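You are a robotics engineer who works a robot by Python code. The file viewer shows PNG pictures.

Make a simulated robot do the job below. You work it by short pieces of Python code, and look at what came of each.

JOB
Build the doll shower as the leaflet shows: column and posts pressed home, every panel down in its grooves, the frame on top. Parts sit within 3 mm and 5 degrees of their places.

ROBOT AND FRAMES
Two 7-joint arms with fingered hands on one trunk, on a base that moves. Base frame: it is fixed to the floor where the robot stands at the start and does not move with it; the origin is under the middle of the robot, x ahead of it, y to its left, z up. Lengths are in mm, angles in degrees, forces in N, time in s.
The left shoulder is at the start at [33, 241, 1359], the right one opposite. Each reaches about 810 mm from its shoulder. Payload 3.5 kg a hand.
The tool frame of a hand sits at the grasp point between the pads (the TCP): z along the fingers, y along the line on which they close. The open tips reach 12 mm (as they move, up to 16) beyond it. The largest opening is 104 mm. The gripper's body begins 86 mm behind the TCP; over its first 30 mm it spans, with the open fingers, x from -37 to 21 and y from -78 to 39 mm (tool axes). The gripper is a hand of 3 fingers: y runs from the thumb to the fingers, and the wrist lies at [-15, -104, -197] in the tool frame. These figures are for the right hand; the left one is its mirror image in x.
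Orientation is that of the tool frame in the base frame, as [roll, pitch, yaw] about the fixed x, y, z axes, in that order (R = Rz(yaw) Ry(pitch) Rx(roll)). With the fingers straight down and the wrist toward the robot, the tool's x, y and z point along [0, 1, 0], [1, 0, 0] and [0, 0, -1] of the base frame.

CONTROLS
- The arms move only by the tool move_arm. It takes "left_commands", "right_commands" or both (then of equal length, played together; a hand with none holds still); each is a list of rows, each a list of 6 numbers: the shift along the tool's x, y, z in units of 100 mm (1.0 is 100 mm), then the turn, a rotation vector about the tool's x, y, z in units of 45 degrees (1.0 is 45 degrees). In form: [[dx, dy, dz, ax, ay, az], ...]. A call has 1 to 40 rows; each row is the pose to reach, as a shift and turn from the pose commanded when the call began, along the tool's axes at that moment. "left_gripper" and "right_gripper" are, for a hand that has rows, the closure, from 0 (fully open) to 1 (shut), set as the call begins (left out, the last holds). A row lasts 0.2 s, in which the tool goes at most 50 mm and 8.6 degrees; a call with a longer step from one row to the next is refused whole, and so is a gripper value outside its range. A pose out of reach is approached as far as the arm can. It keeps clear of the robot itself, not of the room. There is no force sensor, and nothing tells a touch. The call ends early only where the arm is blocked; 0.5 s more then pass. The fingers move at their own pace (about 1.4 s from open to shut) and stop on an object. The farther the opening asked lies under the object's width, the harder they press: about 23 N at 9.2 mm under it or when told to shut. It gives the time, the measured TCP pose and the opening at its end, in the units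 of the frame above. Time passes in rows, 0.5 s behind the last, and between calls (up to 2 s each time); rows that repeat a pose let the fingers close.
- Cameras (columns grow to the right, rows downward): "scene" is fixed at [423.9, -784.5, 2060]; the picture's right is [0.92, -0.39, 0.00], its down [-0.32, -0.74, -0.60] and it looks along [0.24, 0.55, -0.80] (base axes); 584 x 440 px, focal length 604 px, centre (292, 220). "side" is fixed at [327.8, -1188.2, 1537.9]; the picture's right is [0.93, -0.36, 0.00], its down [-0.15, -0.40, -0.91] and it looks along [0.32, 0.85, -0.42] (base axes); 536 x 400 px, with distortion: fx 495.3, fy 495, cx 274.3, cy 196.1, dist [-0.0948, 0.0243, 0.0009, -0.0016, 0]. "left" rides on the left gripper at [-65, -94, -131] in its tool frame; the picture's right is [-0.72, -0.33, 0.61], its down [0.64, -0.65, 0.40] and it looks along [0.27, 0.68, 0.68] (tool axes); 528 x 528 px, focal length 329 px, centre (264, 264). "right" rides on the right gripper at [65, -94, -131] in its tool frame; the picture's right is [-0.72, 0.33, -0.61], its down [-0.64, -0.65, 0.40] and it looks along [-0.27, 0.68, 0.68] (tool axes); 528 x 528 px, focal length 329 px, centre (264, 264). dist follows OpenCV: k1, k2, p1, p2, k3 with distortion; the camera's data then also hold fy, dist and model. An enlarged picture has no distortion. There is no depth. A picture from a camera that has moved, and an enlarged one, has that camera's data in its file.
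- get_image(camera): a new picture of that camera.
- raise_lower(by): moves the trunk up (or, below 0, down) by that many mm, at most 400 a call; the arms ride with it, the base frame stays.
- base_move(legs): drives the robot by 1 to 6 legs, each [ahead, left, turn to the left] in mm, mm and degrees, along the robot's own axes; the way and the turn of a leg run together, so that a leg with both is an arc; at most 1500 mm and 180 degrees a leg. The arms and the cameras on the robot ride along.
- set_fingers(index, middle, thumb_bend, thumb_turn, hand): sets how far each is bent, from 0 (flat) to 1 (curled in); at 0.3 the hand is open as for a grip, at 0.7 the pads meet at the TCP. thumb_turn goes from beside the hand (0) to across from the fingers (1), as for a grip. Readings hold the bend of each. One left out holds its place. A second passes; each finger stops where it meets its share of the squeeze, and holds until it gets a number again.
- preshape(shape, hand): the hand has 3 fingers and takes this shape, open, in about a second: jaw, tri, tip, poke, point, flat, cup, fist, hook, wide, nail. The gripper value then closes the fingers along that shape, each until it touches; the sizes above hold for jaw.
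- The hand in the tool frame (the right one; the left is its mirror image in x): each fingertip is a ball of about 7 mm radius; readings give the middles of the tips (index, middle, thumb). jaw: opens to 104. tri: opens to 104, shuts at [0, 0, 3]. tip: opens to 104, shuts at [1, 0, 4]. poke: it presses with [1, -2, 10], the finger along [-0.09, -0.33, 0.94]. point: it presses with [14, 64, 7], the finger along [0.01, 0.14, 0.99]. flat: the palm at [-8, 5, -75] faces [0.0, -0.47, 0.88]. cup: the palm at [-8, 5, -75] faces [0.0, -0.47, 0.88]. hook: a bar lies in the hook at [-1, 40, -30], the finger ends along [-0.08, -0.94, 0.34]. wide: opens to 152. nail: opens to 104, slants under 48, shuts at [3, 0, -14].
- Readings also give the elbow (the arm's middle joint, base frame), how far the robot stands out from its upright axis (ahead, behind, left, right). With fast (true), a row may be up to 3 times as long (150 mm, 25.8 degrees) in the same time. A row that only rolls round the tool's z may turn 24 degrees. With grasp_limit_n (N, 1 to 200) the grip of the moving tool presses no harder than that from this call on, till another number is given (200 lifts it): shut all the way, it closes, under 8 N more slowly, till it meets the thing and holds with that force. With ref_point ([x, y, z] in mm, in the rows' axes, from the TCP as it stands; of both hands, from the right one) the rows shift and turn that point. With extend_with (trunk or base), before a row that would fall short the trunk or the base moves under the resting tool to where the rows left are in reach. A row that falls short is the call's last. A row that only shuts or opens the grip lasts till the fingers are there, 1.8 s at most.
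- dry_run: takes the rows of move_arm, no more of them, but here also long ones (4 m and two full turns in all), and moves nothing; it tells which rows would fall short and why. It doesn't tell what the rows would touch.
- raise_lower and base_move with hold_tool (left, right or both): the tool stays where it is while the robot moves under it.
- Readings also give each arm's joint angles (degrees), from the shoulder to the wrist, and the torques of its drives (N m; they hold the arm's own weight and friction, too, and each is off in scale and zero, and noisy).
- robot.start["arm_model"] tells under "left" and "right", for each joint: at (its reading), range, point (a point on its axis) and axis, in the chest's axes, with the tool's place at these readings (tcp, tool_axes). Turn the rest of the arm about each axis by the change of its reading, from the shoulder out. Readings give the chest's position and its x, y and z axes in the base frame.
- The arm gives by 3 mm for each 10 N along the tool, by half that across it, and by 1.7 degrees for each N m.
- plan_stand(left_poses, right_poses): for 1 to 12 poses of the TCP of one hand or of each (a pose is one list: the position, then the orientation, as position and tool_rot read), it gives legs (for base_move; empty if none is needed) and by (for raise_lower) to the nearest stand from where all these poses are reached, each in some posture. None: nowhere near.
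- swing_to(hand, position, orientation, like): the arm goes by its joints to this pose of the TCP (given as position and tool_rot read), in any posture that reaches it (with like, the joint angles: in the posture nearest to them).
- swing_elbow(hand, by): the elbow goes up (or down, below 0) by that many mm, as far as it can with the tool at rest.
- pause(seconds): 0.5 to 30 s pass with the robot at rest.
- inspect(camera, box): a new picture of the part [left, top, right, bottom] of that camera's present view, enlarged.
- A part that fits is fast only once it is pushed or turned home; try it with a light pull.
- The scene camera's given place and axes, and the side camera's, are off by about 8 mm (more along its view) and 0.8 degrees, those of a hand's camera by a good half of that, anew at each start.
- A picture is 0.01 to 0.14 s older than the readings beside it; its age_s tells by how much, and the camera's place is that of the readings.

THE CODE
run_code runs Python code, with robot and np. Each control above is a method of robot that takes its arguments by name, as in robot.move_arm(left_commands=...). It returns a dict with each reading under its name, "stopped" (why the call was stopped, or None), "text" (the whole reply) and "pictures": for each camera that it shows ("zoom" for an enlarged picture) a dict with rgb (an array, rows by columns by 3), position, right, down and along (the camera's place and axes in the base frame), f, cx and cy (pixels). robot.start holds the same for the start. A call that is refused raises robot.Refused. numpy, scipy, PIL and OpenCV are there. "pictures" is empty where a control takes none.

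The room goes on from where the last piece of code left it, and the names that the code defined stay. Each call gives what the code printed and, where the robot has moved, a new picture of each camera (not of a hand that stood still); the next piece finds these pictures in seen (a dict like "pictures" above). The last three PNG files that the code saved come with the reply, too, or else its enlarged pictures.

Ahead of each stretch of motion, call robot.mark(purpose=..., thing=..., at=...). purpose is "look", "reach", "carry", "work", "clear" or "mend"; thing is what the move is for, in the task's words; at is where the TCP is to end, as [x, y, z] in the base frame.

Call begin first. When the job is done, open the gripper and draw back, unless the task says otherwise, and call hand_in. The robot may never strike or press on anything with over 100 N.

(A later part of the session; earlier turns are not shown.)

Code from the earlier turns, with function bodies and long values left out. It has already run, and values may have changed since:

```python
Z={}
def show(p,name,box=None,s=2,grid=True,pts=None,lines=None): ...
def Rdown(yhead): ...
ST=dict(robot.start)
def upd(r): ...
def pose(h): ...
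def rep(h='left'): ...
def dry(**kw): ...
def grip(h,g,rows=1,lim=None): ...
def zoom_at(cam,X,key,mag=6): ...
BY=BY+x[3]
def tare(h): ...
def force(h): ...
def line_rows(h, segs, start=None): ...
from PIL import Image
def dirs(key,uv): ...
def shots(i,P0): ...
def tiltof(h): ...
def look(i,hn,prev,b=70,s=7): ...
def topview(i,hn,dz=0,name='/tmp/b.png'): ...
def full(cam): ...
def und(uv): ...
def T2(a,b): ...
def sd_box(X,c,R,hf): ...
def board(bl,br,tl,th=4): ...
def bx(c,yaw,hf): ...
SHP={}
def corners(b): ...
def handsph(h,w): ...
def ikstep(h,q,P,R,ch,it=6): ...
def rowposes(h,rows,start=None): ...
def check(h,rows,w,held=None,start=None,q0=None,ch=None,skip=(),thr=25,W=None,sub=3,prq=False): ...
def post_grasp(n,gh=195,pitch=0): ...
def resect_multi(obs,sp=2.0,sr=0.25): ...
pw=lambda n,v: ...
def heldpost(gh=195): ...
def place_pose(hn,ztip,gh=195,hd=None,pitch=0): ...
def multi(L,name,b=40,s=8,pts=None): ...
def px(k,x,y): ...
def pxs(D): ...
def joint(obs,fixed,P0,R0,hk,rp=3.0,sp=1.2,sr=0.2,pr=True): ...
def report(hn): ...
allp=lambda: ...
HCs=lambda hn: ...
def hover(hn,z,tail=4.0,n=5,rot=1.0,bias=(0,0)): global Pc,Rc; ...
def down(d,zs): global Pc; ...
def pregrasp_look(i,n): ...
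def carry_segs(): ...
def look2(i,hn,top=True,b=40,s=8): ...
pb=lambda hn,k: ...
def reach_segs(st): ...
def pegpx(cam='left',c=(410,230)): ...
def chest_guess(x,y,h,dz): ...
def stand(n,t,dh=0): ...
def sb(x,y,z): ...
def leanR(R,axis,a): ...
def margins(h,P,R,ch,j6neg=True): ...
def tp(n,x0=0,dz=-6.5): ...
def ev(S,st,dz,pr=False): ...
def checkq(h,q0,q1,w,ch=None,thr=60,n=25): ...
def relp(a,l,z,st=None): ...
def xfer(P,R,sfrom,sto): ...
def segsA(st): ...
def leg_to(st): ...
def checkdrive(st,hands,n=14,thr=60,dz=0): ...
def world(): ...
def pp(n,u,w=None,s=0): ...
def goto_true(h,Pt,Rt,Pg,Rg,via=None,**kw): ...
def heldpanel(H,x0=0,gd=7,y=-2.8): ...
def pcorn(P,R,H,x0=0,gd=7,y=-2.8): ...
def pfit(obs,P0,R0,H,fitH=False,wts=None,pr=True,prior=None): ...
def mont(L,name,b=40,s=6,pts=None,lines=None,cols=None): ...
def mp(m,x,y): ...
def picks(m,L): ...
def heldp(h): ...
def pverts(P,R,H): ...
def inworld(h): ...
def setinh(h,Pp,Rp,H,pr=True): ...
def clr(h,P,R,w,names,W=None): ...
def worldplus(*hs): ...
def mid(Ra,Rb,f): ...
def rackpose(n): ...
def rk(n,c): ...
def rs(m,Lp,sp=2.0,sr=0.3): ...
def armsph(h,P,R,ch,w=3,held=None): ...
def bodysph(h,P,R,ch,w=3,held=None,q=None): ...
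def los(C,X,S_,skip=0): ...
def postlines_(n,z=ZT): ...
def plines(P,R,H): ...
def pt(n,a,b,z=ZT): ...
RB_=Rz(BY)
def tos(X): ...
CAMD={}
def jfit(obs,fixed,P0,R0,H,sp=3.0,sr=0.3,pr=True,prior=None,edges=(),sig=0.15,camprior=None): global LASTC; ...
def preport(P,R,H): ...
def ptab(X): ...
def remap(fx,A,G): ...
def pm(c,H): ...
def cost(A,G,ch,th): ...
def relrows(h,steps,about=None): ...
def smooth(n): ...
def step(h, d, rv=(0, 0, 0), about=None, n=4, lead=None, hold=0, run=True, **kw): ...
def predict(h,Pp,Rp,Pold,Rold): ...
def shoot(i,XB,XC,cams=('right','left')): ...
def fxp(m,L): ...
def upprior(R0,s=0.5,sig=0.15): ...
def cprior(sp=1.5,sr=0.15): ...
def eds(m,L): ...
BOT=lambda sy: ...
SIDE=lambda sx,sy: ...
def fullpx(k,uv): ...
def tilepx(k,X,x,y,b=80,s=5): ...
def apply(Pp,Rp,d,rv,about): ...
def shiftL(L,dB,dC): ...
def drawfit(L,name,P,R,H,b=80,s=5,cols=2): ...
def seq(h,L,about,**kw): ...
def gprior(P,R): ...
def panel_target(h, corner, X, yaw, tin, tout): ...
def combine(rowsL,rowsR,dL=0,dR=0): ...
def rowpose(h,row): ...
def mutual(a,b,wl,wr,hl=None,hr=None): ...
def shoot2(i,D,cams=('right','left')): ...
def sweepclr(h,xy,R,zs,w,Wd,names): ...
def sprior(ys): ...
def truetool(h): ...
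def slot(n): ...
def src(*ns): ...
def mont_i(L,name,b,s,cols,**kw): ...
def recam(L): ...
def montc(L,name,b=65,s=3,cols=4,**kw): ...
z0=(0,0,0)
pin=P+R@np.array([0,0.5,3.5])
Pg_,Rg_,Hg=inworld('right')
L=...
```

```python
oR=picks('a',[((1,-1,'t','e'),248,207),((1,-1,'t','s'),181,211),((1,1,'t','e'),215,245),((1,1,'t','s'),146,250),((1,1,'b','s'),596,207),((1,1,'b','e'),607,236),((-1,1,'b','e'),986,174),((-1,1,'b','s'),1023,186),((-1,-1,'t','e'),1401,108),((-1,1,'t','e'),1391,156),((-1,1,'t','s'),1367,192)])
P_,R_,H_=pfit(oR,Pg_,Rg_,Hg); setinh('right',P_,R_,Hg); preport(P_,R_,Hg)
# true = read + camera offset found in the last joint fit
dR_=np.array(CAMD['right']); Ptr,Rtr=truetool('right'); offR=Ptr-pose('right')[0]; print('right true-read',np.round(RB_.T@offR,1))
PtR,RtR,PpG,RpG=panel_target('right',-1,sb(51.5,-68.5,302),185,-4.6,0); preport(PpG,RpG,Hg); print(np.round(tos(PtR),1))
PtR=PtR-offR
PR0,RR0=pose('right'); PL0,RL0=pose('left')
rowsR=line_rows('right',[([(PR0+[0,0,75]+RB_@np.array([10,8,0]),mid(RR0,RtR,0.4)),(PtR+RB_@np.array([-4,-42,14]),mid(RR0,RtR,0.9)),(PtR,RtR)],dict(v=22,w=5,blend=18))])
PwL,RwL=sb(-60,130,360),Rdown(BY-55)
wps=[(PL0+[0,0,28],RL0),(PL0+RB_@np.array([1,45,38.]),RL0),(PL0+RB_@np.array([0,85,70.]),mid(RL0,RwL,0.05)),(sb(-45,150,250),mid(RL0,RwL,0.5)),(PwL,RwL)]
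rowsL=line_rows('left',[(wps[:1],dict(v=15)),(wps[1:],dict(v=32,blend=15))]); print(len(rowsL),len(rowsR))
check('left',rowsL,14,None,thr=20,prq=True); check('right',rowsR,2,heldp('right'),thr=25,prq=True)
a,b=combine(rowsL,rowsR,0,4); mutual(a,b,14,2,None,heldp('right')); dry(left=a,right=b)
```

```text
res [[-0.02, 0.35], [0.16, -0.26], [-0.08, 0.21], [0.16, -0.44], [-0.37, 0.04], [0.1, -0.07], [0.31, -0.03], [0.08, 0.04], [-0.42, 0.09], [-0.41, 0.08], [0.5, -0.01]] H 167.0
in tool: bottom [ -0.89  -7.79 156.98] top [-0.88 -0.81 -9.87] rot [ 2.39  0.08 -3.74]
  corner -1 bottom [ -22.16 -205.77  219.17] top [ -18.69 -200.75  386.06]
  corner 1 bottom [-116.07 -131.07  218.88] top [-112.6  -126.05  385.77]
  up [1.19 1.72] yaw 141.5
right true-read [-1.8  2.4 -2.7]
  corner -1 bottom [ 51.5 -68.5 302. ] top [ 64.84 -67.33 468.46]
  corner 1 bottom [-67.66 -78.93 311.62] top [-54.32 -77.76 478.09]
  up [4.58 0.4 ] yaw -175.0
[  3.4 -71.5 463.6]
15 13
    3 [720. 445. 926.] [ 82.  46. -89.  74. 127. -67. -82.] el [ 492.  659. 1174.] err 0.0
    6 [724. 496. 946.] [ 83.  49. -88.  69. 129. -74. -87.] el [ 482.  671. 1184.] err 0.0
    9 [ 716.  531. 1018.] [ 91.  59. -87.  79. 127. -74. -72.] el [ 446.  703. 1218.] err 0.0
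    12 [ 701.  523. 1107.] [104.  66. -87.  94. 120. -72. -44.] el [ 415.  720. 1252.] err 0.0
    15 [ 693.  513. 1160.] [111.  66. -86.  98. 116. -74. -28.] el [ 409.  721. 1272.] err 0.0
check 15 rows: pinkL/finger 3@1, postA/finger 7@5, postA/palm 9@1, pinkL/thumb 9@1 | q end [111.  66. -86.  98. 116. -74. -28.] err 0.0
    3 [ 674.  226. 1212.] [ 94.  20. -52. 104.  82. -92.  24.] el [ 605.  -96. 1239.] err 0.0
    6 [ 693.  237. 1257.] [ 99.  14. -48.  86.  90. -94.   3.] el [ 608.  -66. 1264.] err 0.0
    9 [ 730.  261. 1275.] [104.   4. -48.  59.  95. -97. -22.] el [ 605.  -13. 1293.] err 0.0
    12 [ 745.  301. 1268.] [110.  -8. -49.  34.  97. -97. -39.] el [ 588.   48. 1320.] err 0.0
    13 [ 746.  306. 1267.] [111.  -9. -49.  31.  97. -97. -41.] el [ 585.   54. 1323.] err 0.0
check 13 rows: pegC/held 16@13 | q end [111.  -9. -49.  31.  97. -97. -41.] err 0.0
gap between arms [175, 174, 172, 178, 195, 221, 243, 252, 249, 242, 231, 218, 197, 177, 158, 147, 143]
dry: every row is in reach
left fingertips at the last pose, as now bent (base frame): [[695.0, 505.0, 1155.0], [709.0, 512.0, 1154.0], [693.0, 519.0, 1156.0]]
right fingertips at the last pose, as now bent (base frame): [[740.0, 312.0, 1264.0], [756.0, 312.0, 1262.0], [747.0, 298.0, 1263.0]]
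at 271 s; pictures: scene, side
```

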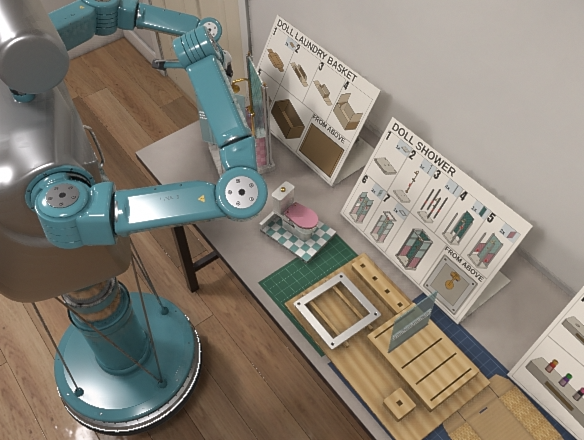

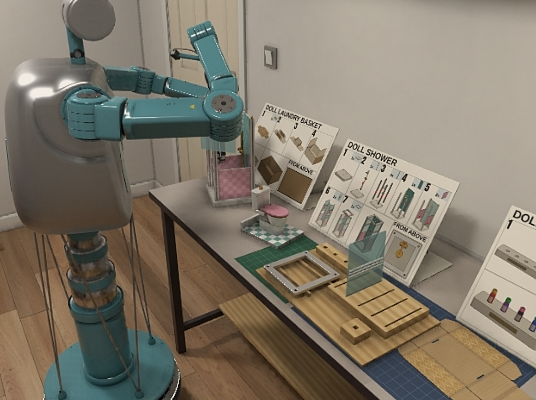

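```python
robot.mark(purpose='clear',thing='second pink side panel',at=[float(v) for v in np.round(PwL)])
grip('left',0.88); print(ST['left_gripper_width'],ST['left_fingertips']); assert ST['left_gripper_width']>8
PL0,RL0=pose('left')
wps=[(PL0+RB_@np.array([3,0,28.]),RL0),(PL0+RB_@np.array([8,45,38.]),RL0),(PL0+RB_@np.array([6,88,70.]),mid(RL0,RwL,0.05)),(sb(-42,152,250),mid(RL0,RwL,0.5)),(PwL,RwL)]
rowsL=line_rows('left',[(wps[:1],dict(v=15)),(wps[1:],dict(v=32,blend=15))])
PR0,RR0=pose('right')
rowsR=line_rows('right',[([(PR0+[0,0,75]+RB_@np.array([10,8,0]),mid(RR0,RtR,0.4)),(PtR+RB_@np.array([-4,-42,14]),mid(RR0,RtR,0.9)),(PtR,RtR)],dict(v=20,w=5,blend=18))])
check('left',rowsL,14,None,thr=15); a,b=combine(rowsL,rowsR,0,2)
robot.mark(purpose='carry',thing='first glass side panel (left hand draws back from the pink panel)',at=[float(v) for v in np.round(PtR)])
upd(robot.move_arm(left_commands=a,right_commands=b)); rep('left'); rep('right')
Pp,Rp,H=PpG,RpG,Hg
L=shoot2(113,{'D':sb(-64,-64,284),'C':sb(62,-64,284),'f':Pp+Rp@[60,0,0],'b':Pp+Rp@[-60,0,0]},cams=('right','left'))
montc(L,'/tmp/a.png',b=100,s=2)
```

```text
11.1 [[-5.9, 13.0, 4.1], [10.9, 14.3, 3.3], [-0.2, -13.5, 3.5]]
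check 15 rows: pinkL/finger 5@1, pinkL/thumb 7@1, postA/palm 9@1, postA/finger 12@5 | q end [111.  66. -86.  98. 116. -74. -28.] err 0.0
t 275.8 left [695.4, 516.4, 1158.9] [-179.8, 0.3, 31.6] w 11.3 
  q [112.0, 66.0, -86.7, 97.9, 116.5, -74.1, -28.2] tq [10.57, -2.07, 6.73, -0.46, 0.35, 0.59, 0.08] elbow [410.7, 720.6, 1272.1] 
  tips [[-5.9, 13.0, 4.1], [10.9, 14.3, 3.3], [-0.2, -13.5, 3.5]] base [236.9, 201.7, 3.6] chest [276.6, 207.0, 1231.5] [0.107, 0.0063, 0.9942]
t 275.8 right [743.9, 304.5, 1267.4] [177.0, -4.6, -174.8] w 0.4 
  q [111.3, -7.6, -53.7, 32.8, 101.6, -95.5, -40.0] tq [13.69, 2.87, 3.6, 2.87, 0.48, 0.53, 0.01] elbow [587.1, 47.8, 1324.4] 
  tips [[6.2, 5.7, 2.6], [-10.6, 6.1, 3.6], [0.7, -7.3, 2.4]] base [236.9, 201.7, 3.6] chest [276.6, 207.0, 1231.5] [0.107, 0.0063, 0.9942]
at 276 s; pictures: scene, right, left, side, a.png
```

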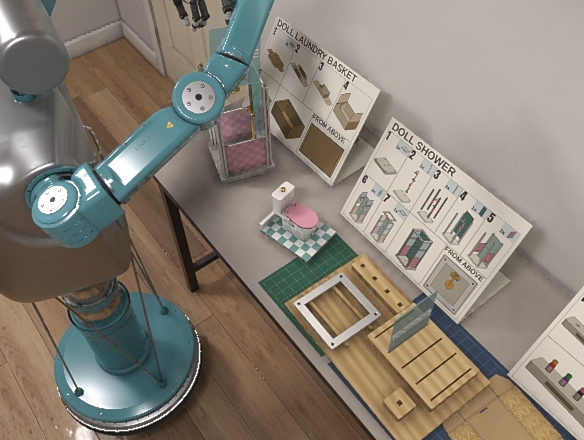

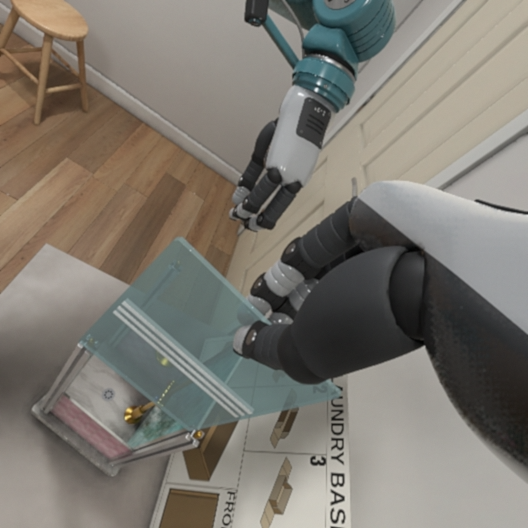

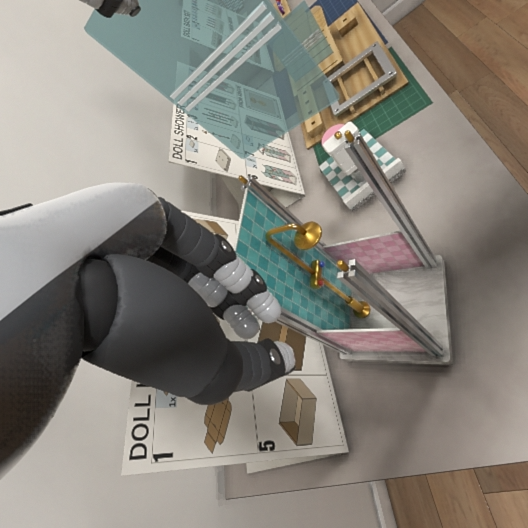

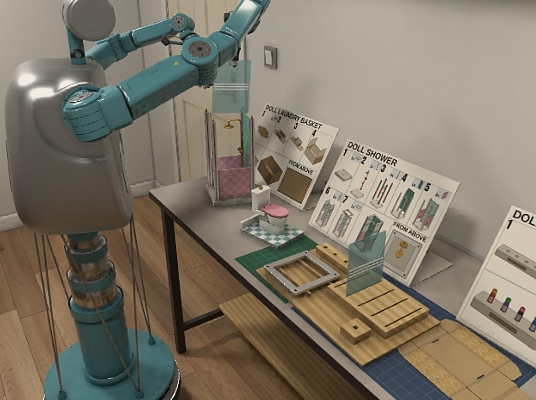

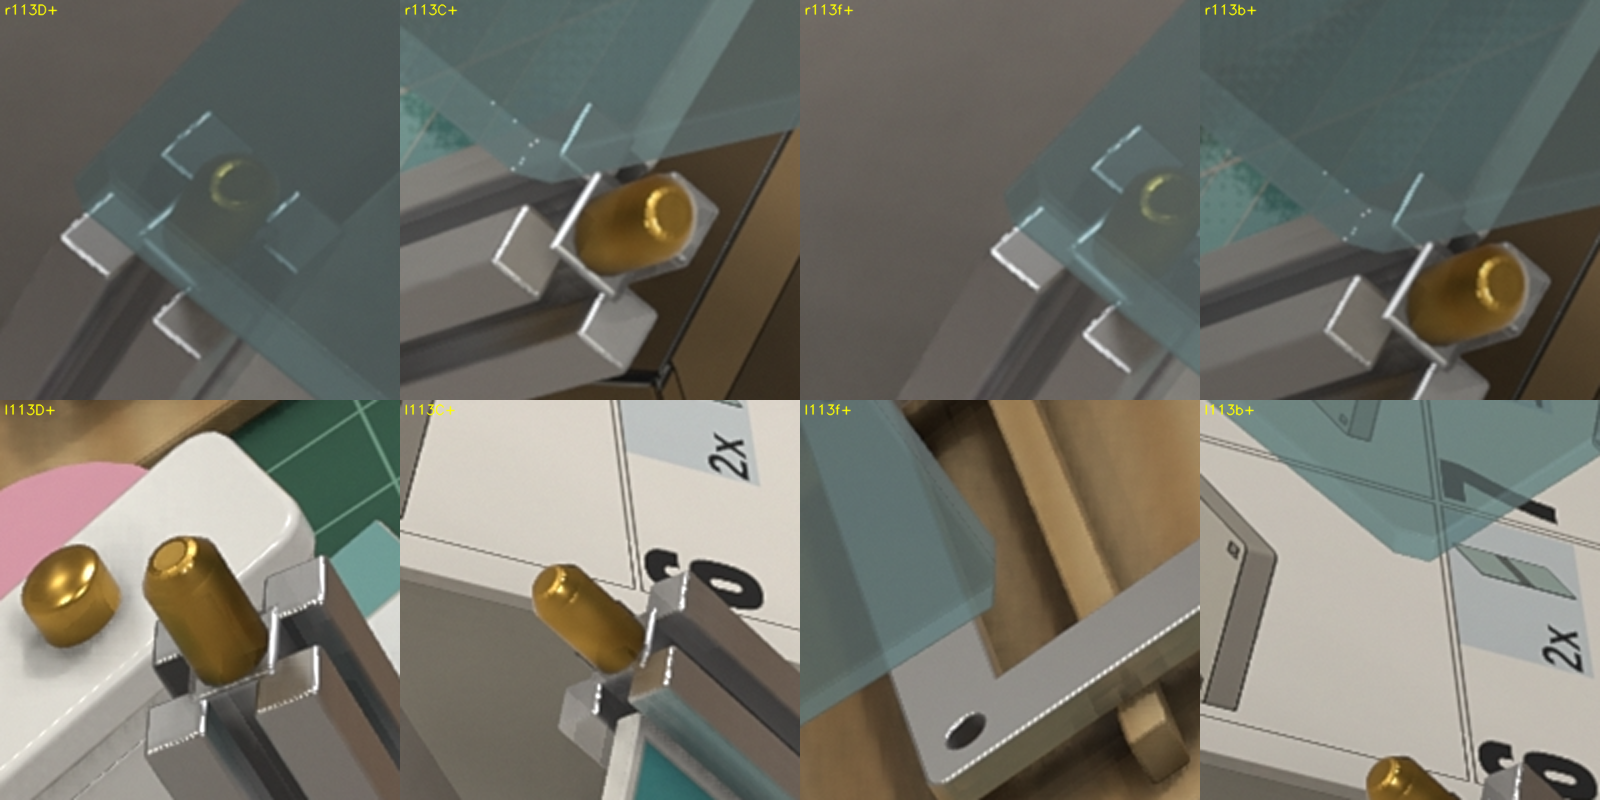

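```python
fx=fxp('a',[('D',-7,-7,61,237),('D',-7,-2,113,193),('D',-2,-7,108,275),('D',2,-7,152,320),('D',7,-7,199,357),('D',-7,2,162,154),('D',-7,7,210,112),('D',2,7,298,192),('D',7,7,341,232),('D',7,2,297,273),
('C',-7,-7,492,260),('C',-7,-2,526,206),('C',-2,-7,537,298),('C',2,-7,578,334),('C',7,-7,622,372),('C',7,-2,657,320),('C',-7,2,559,155),('C',-7,7,591,103),('C',7,7,719,211),
('D',-7,-7,327,555),('D',-7,-2,324,600),('D',-7,2,321,645),('D',-7,7,318,693),('D',-2,7,257,713),('D',2,7,204,735),('D',7,7,144,757),('D',7,-2,153,668),
('C',-7,-7,688,570),('C',-7,-2,682,608),('C',-7,2,673,646),('C',-7,7,667,686),('C',7,7,557,724)])
o=picks('a',[((1,1,'b','s'),1004,200),((1,1,'b','e'),1013,228),((-1,1,'b','e'),1348,243),((-1,1,'b','s'),1385,253),((1,1,'b','s'),996,550),((1,-1,'b','s'),994,576),((1,-1,'b','e'),992,608),((-1,-1,'b','e'),1430,561),((-1,-1,'b','s'),1394,553)])
P_,R_=jfit(o,fx,Pp,Rp,H,prior=upprior(Rp,1)); preport(P_,R_,H)
```

```text
panel res [[-0.4, -0.2], [0.1, -0.2], [0.1, 0.1], [-0.1, 0.3], [0.2, -0.0], [0.4, -0.2], [-0.3, 0.1], [-0.4, 0.0], [-0.0, 0.5]]
fixed rms 0.15 [(2, [0.1, 0.4]), (4, [0.3, 0.3]), (8, [0.3, -0.2]), (15, [-0.1, -0.4])] edges []
 cam left [-2.19  1.76 -2.43 -0.43 -0.19  0.02]
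 cam right [-0.96 -0.2  -2.51  0.58  0.09  0.04]
  corner -1 bottom [ 50.49 -72.68 304.16] top [ 63.8  -69.37 470.59]
  corner 1 bottom [-68.93 -79.49 313.84] top [-55.62 -76.18 480.28]
  up [4.57 1.14] yaw -176.74
at 276 s; pictures: none, as the robot has not moved
```

```python
Pp,Rp=P_,R_; setinh('right',Pp,Rp,H)
Cc=Pp+Rp@np.array([-60,0,0.]); tare('right')
robot.mark(purpose='carry',thing='first glass side panel',at=[float(v) for v in np.round(sb(0,-64,267))])
yw=(0,0,1.5)
S1=[((0.3,0.8,-4),(0,0,.4)),((1.2,2.5,-13),(0,0,1.1)),((2.5,3.8,-22),yw),((3.6,4.1,-28.2),yw),((6.6,4.1,-28.7),yw),((9.5,4.9,-28.7),yw),((10.2,6.8,-28.7),yw),((10.6,8.9,-28.7),yw),((11.2,11.0,-28.7),yw),((12.0,13.0,-28.7),yw),((12.9,14.5,-28.7),yw)]
seq('right',S1,Cc); force('right')
Pp,Rp=apply(Pp,Rp,(9.2,8.7,-29.5),(0,0,1.5),Cc)
L=shoot2(114,{'D':sb(-61,-67,284),'C':sb(61,-64,280)},cams=('right','left'))
montc(L,'/tmp/a.png',b=100,s=4,cols=2)
```

```text
in tool: bottom [  0.04  -7.19 158.4 ] top [-0.23  2.77 -8.3 ] rot [ 3.42  0.07 -5.55]
t 278.6 moved [ 14.2  13.7 -30.5] now [ 17.7 -61.5 436.5] tips [[5.7, 7.2, 3.1], [-10.6, 6.1, 3.6], [0.7, -7.3, 2.4]]
  force on the world ~ [-0.3 -1.2  0.2] res [ 0.5 -0.7 -1.1 -0.9  0.2 -0.  -0. ]
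at 279 s; pictures: scene, right, side, a.png
```

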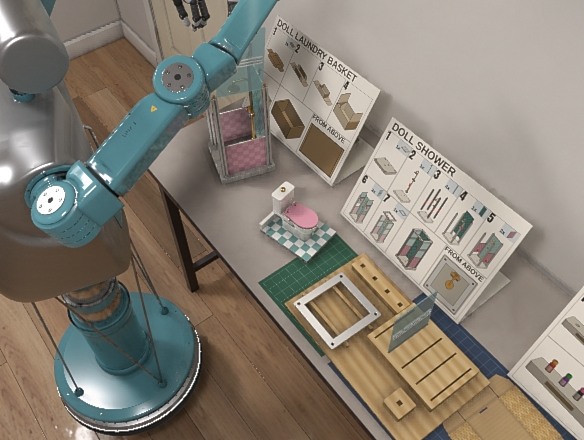

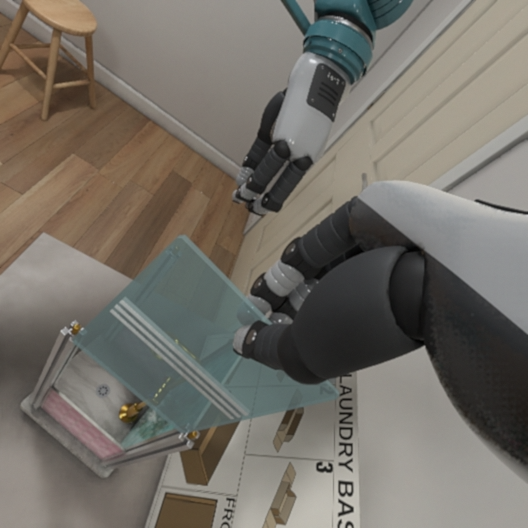

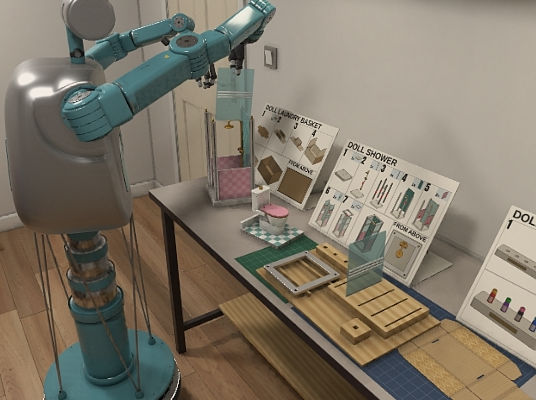

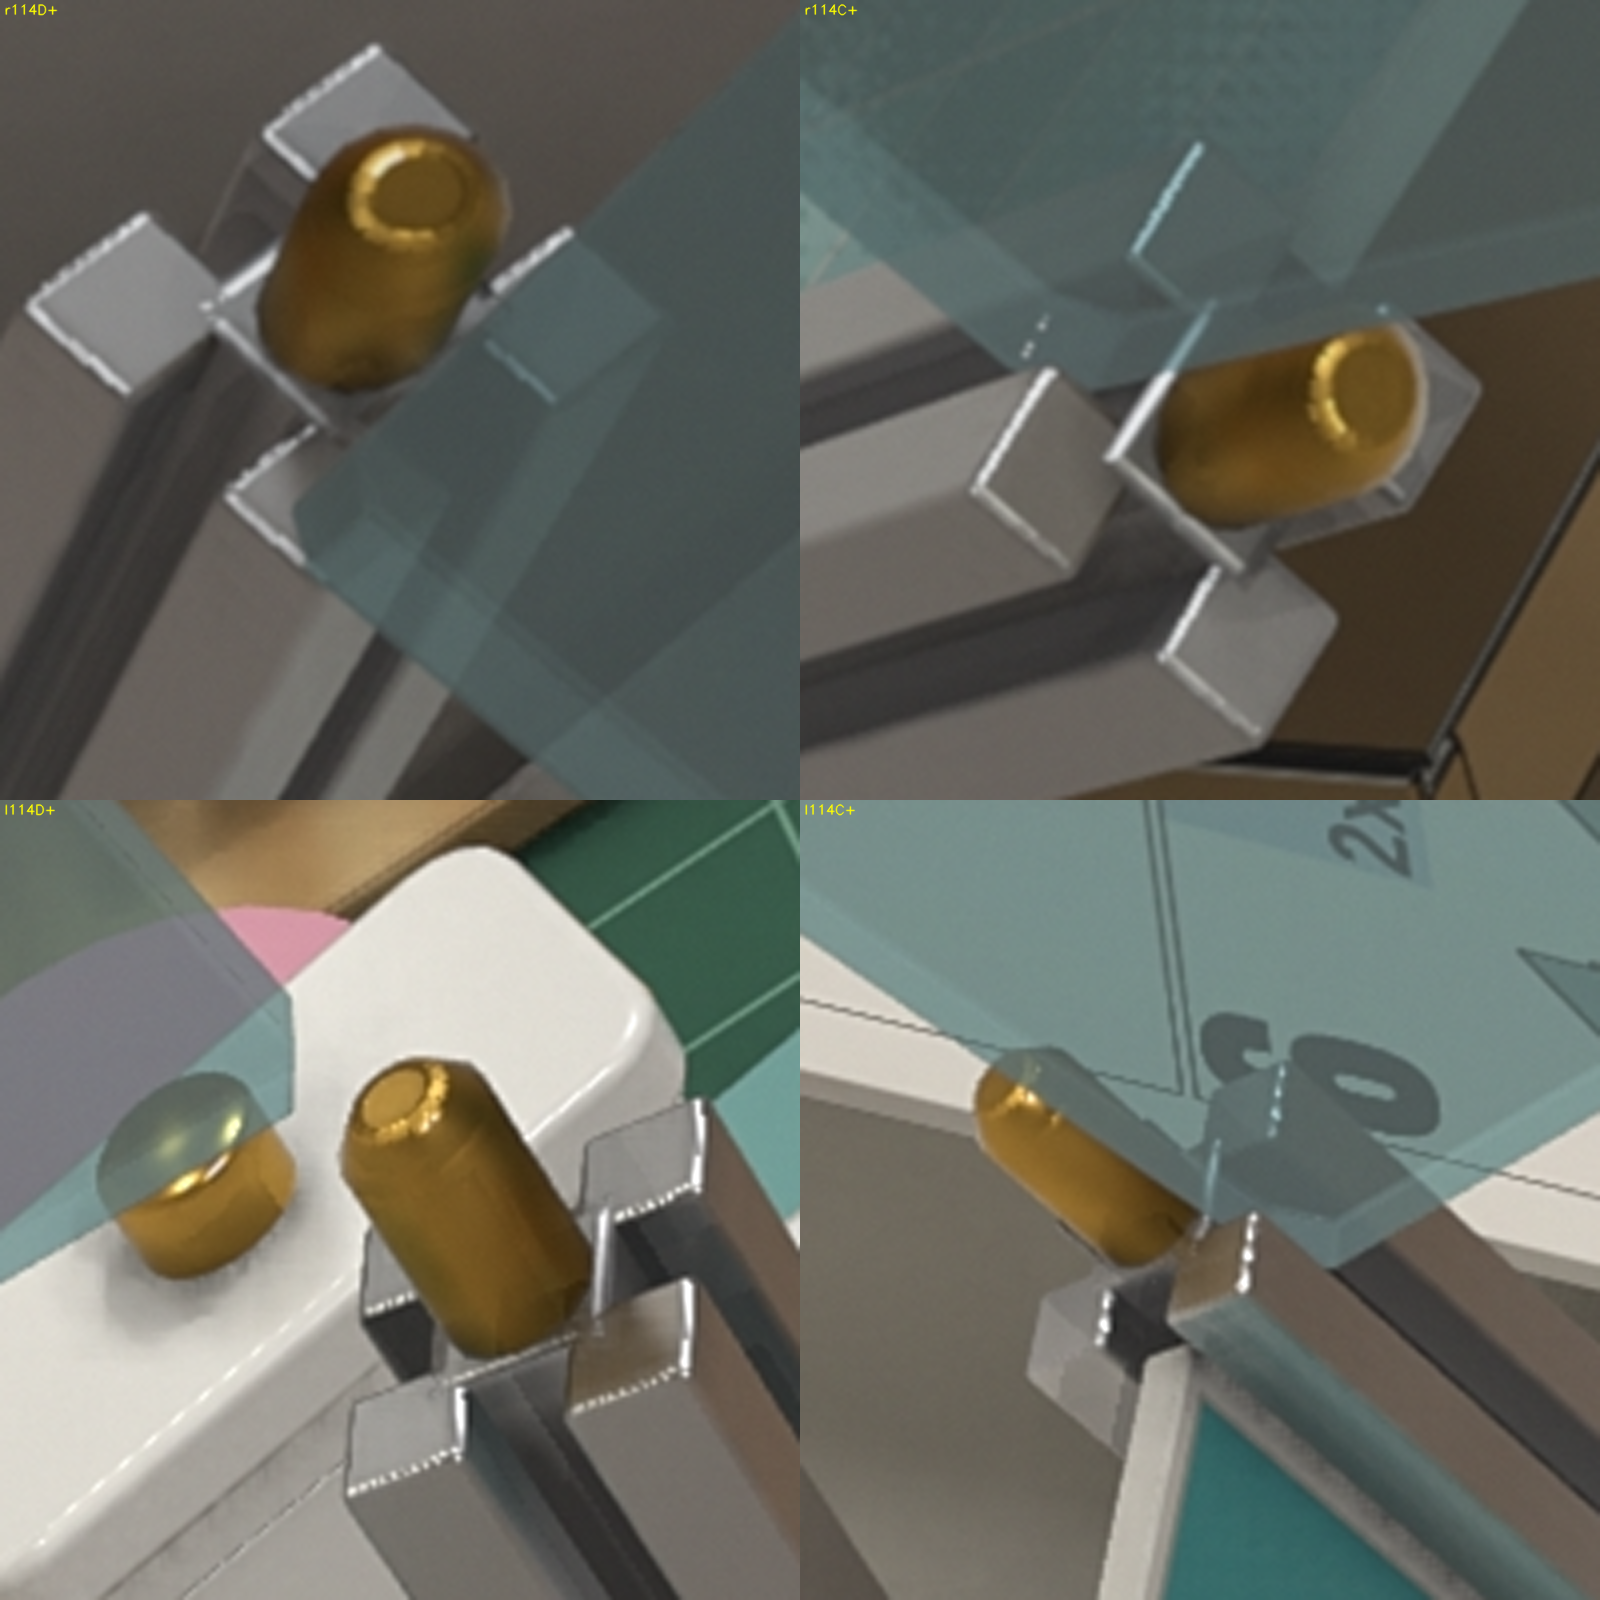

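```python
fx=fxp('a',[('D',-7,-7,23,305),('D',-7,-2,145,209),('D',-2,-7,129,400),('D',2,-7,222,496),('D',-7,2,261,132),('D',-7,7,377,41),('D',2,7,570,225),('D',7,7,668,318),('D',7,2,555,405),
('C',-7,-7,970,489),('C',-7,-2,1051,364),('C',-2,-7,1068,573),('C',2,-7,1157,658),('C',7,-7,1261,742),('C',7,-2,1339,621),('C',-7,2,1128,255),('C',-7,7,1200,140),('C',7,7,1484,387),
('D',-7,-7,706,1096),('D',-7,-2,701,1190),('D',-7,2,695,1277),('D',-7,7,691,1375),('D',-2,7,568,1415),('D',2,7,463,1456),('D',7,7,345,1497),('D',7,-2,362,1317),
('C',-7,-7,1288,1058),('C',-7,-2,1278,1136),('C',-7,2,1259,1212),('C',-7,7,1249,1291),('C',7,7,1027,1376)])
o=picks('a',[((1,1,'b','s'),292,506),((1,1,'b','e'),308,565),((1,1,'b','s'),291,995),((1,-1,'b','s'),296,1055),((1,-1,'b','e'),292,1112),((-1,1,'b','s'),1095,392),((-1,-1,'b','e'),1335,1268)])
e=eds('a',[(SIDE(-1,1),1590,281),(SIDE(-1,1),1180,374),(BOT(1),810,198),(BOT(1),1010,365),(BOT(1),590,790),(SIDE(1,1),780,22),(BOT(-1),1590,1111),(BOT(-1),10,1276),(SIDE(-1,-1),810,943),(SIDE(-1,-1),960,1050)])
P_,R_=jfit(o,fx,Pp,Rp,H,prior=upprior(Rp,3),edges=e); preport(P_,R_,H)
```

```text
panel res [[-0.3, -0.1], [0.3, -0.1], [0.4, 0.3], [0.2, -0.2], [-0.3, -0.1], [-0.1, 0.2], [-0.1, -0.0]]
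fixed rms 0.13 [] edges [-0.1  -0.11 -0.16 -0.13  0.09  0.11 -0.19  0.19  0.2   0.03]
 cam left [-2.    0.88 -0.91 -0.07 -0.2   0.01]
 cam right [-1.16  1.62 -1.08  0.21 -0.1  -0.13]
  corner -1 bottom [ 59.72 -63.66 274.04] top [ 77.6  -55.72 439.89]
  corner 1 bottom [-59.26 -71.93 287.26] top [-41.38 -63.99 453.11]
  up [6.13 2.72] yaw -176.03
at 279 s; pictures: none, as the robot has not moved
```

```python
Pp,Rp=P_,R_; Cc=Pp+Rp@np.array([-60,0,0.])
seq('right',[((0,0,0),(0,-0.3,-0.9)),((0,0,0),(0,-1.0,-2.4)),((0,0,0),(0,-1.7,-3.5)),((0,0,0),(0,-2.0,-3.8))],Cc)
Pp,Rp=apply(Pp,Rp,(0,0,0),(0,-2.0,-3.8),Cc); preport(Pp,Rp,H)
L=shoot2(115,{'D':sb(-61,-64,283),'C':sb(61,-64,280)},cams=('right','left'))
montc(L,'/tmp/a.png',b=100,s=4,cols=2)
```

```text
t 279.6 moved [-5.   4.   0.8] now [ 12.8 -57.5 437.3] tips [[5.7, 7.2, 3.1], [-10.6, 6.1, 3.6], [0.7, -7.3, 2.4]]
  corner -1 bottom [ 59.72 -63.66 274.04] top [ 72.29 -56.73 440.43]
  corner 1 bottom [-59.93 -64.01 283.1 ] top [-47.37 -57.08 449.48]
  up [4.31 2.38] yaw -179.83
at 280 s; pictures: scene, right, side, a.png
```

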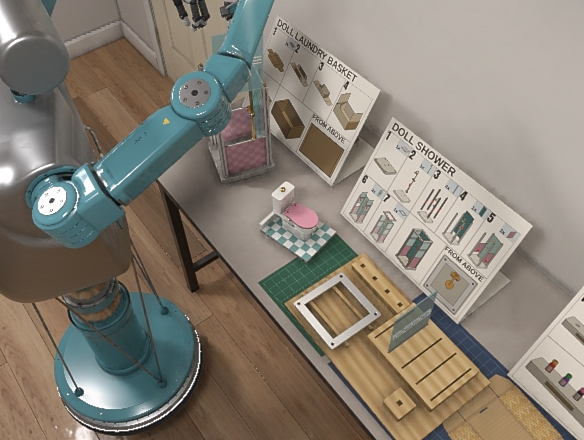

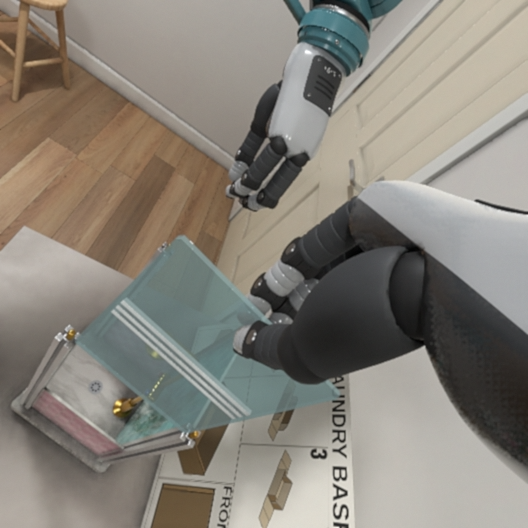

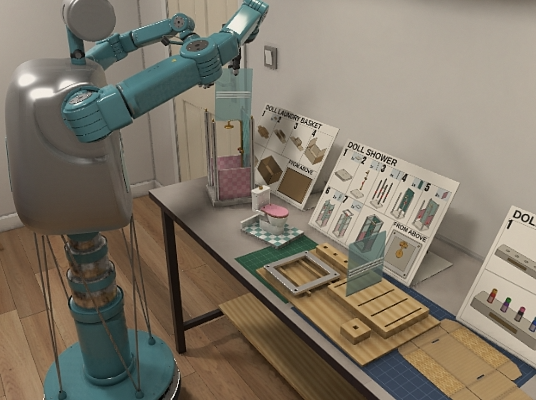

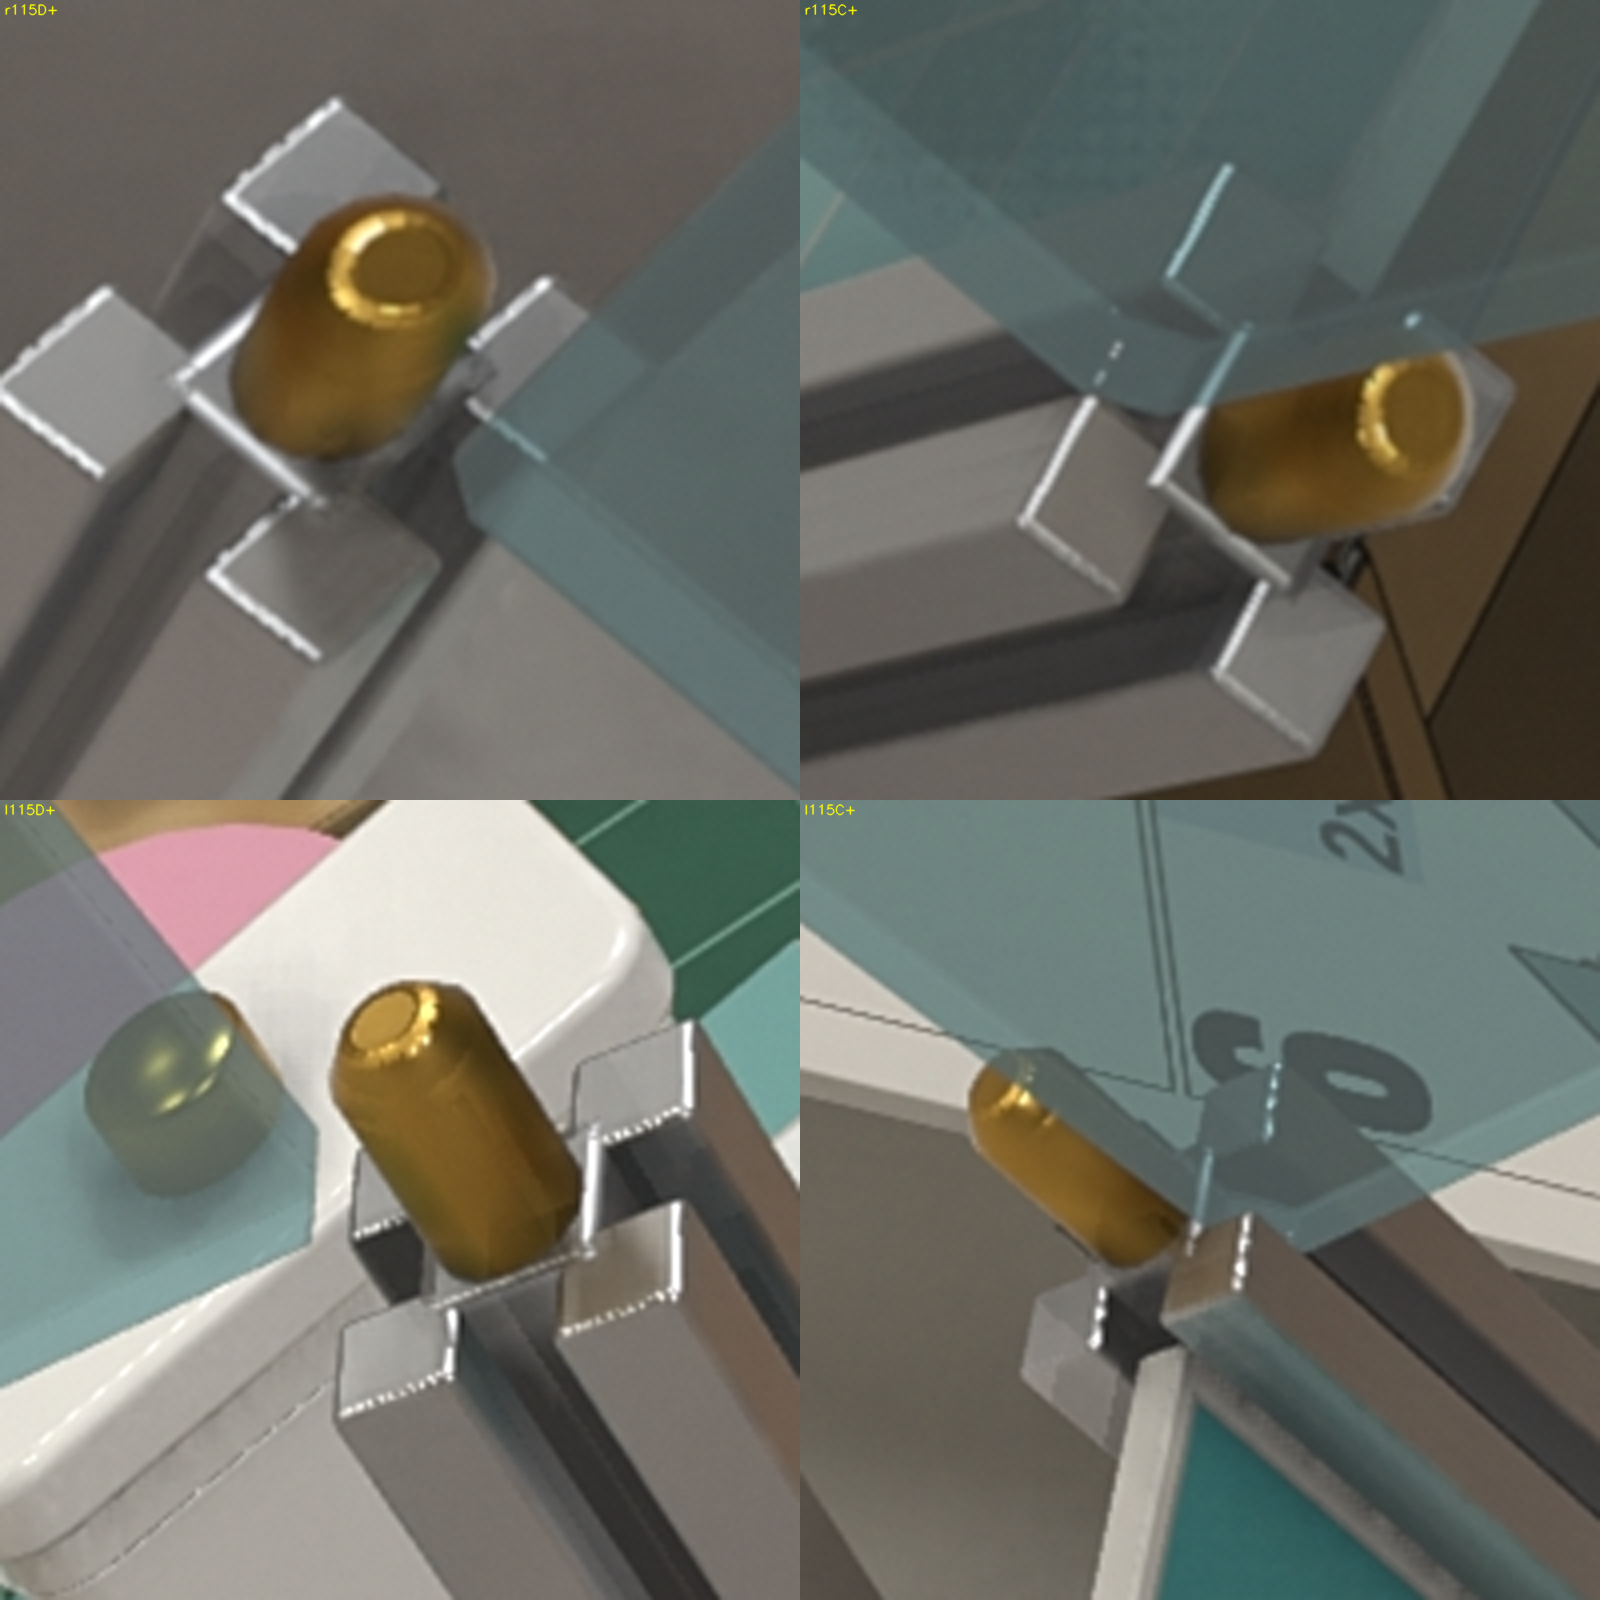

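```python
fx=fxp('a',[('D',-7,-2,105,283),('D',-2,-7,102,481),('D',2,-7,203,575),('D',7,-7,320,664),('D',7,-2,440,565),('D',-7,2,219,198),('D',-7,7,337,96),('D',2,7,549,274),('D',7,7,650,368),('D',7,2,545,464),
('C',-7,-7,1017,521),('C',-7,-2,1091,393),('C',-2,-7,1120,598),('C',2,-7,1211,674),('C',7,-7,1313,753),('C',7,-2,1385,626),('C',-7,2,1164,279),('C',-7,7,1229,161),('C',7,7,1517,388),
('D',-7,-7,696,1019),('D',-7,-2,693,1112),('D',-7,2,685,1198),('D',-7,7,683,1297),('D',-2,7,559,1337),('D',2,7,455,1378),('D',7,7,337,1419),('D',7,-2,353,1241),
('C',-7,-7,1281,1060),('C',-7,-2,1272,1138),('C',-7,2,1252,1212),('C',-7,7,1242,1290),('C',7,7,1020,1373)])
o=picks('a',[((1,1,'b','s'),453,456),((1,1,'b','e'),471,518),((1,1,'b','s'),318,1132),((1,-1,'b','s'),317,1188),((1,-1,'b','e'),309,1244),((-1,1,'b','s'),1168,417)])
e=eds('a',[(SIDE(-1,1),1590,319),(SIDE(-1,1),1230,404),(BOT(1),810,167),(BOT(1),1070,381),(BOT(1),790,781),(SIDE(1,1),790,125),(BOT(-1),1590,1119),(BOT(-1),1320,1247),(BOT(-1),10,1380),(SIDE(-1,-1),810,930),(SIDE(-1,-1),960,1042),(SIDE(1,1),62,812)])
P_,R_=jfit(o,fx,Pp,Rp,H,prior=upprior(Rp,3),edges=e); preport(P_,R_,H)
```

```text
panel res [[-0.2, 0.1], [0.3, -0.1], [0.3, 0.1], [0.3, -0.1], [-0.3, -0.2], [-0.2, 0.2]]
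fixed rms 0.13 [] edges [-0.22 -0.12 -0.23 -0.15 -0.08  0.25 -0.01  0.03  0.06  0.18  0.22  0.05]
 cam left [-1.44  1.94 -1.36 -0.28 -0.03  0.02]
 cam right [-1.74  0.62 -0.67  0.32 -0.12 -0.1 ]
  corner -1 bottom [ 60.58 -63.56 275.54] top [ 71.8  -57.95 442.07]
  corner 1 bottom [-59.15 -64.49 283.65] top [-47.92 -58.89 450.18]
  up [3.85 1.92] yaw -179.55
at 280 s; pictures: none, as the robot has not moved
```

```python
Pp,Rp=P_,R_; Cc=Pp+Rp@np.array([-60,0,0.]); tare('right')
seq('right',[((0,0,-0.2),(0,-0.4,-0.18)),((0,0,-0.7),(0,-1.1,-0.22)),((0,0,-1.3),(0,-1.9,-0.22)),((0,0,-1.8),(0,-2.4,-0.22))],Cc); force('right')
Pp,Rp=apply(Pp,Rp,(0,0,-1.8),(0,-2.4,-0.22),Cc); preport(Pp,Rp,H)
L=shoot2(116,{'D':sb(-61,-64,281),'C':sb(61,-64,280)},cams=('right','left'))
montc(L,'/tmp/a.png',b=100,s=4,cols=2)
```

```text
t 280.9 moved [-7.  -1.2 -5. ] now [  5.7 -58.8 432.3] tips [[5.7, 7.2, 3.1], [-10.6, 6.1, 3.6], [0.7, -7.3, 2.4]]
  force on the world ~ [0.1 0.4 0.4] res [-0.7 -0.6  0.8 -0.8 -0.  -0.1 -0. ]
  corner -1 bottom [ 60.58 -63.56 273.74] top [ 64.84 -57.98 440.6 ]
  corner 1 bottom [-59.38 -64.03 276.83] top [-55.12 -58.46 443.68]
  up [1.46 1.91] yaw -179.77
at 281 s; pictures: scene, right, side, a.png
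```

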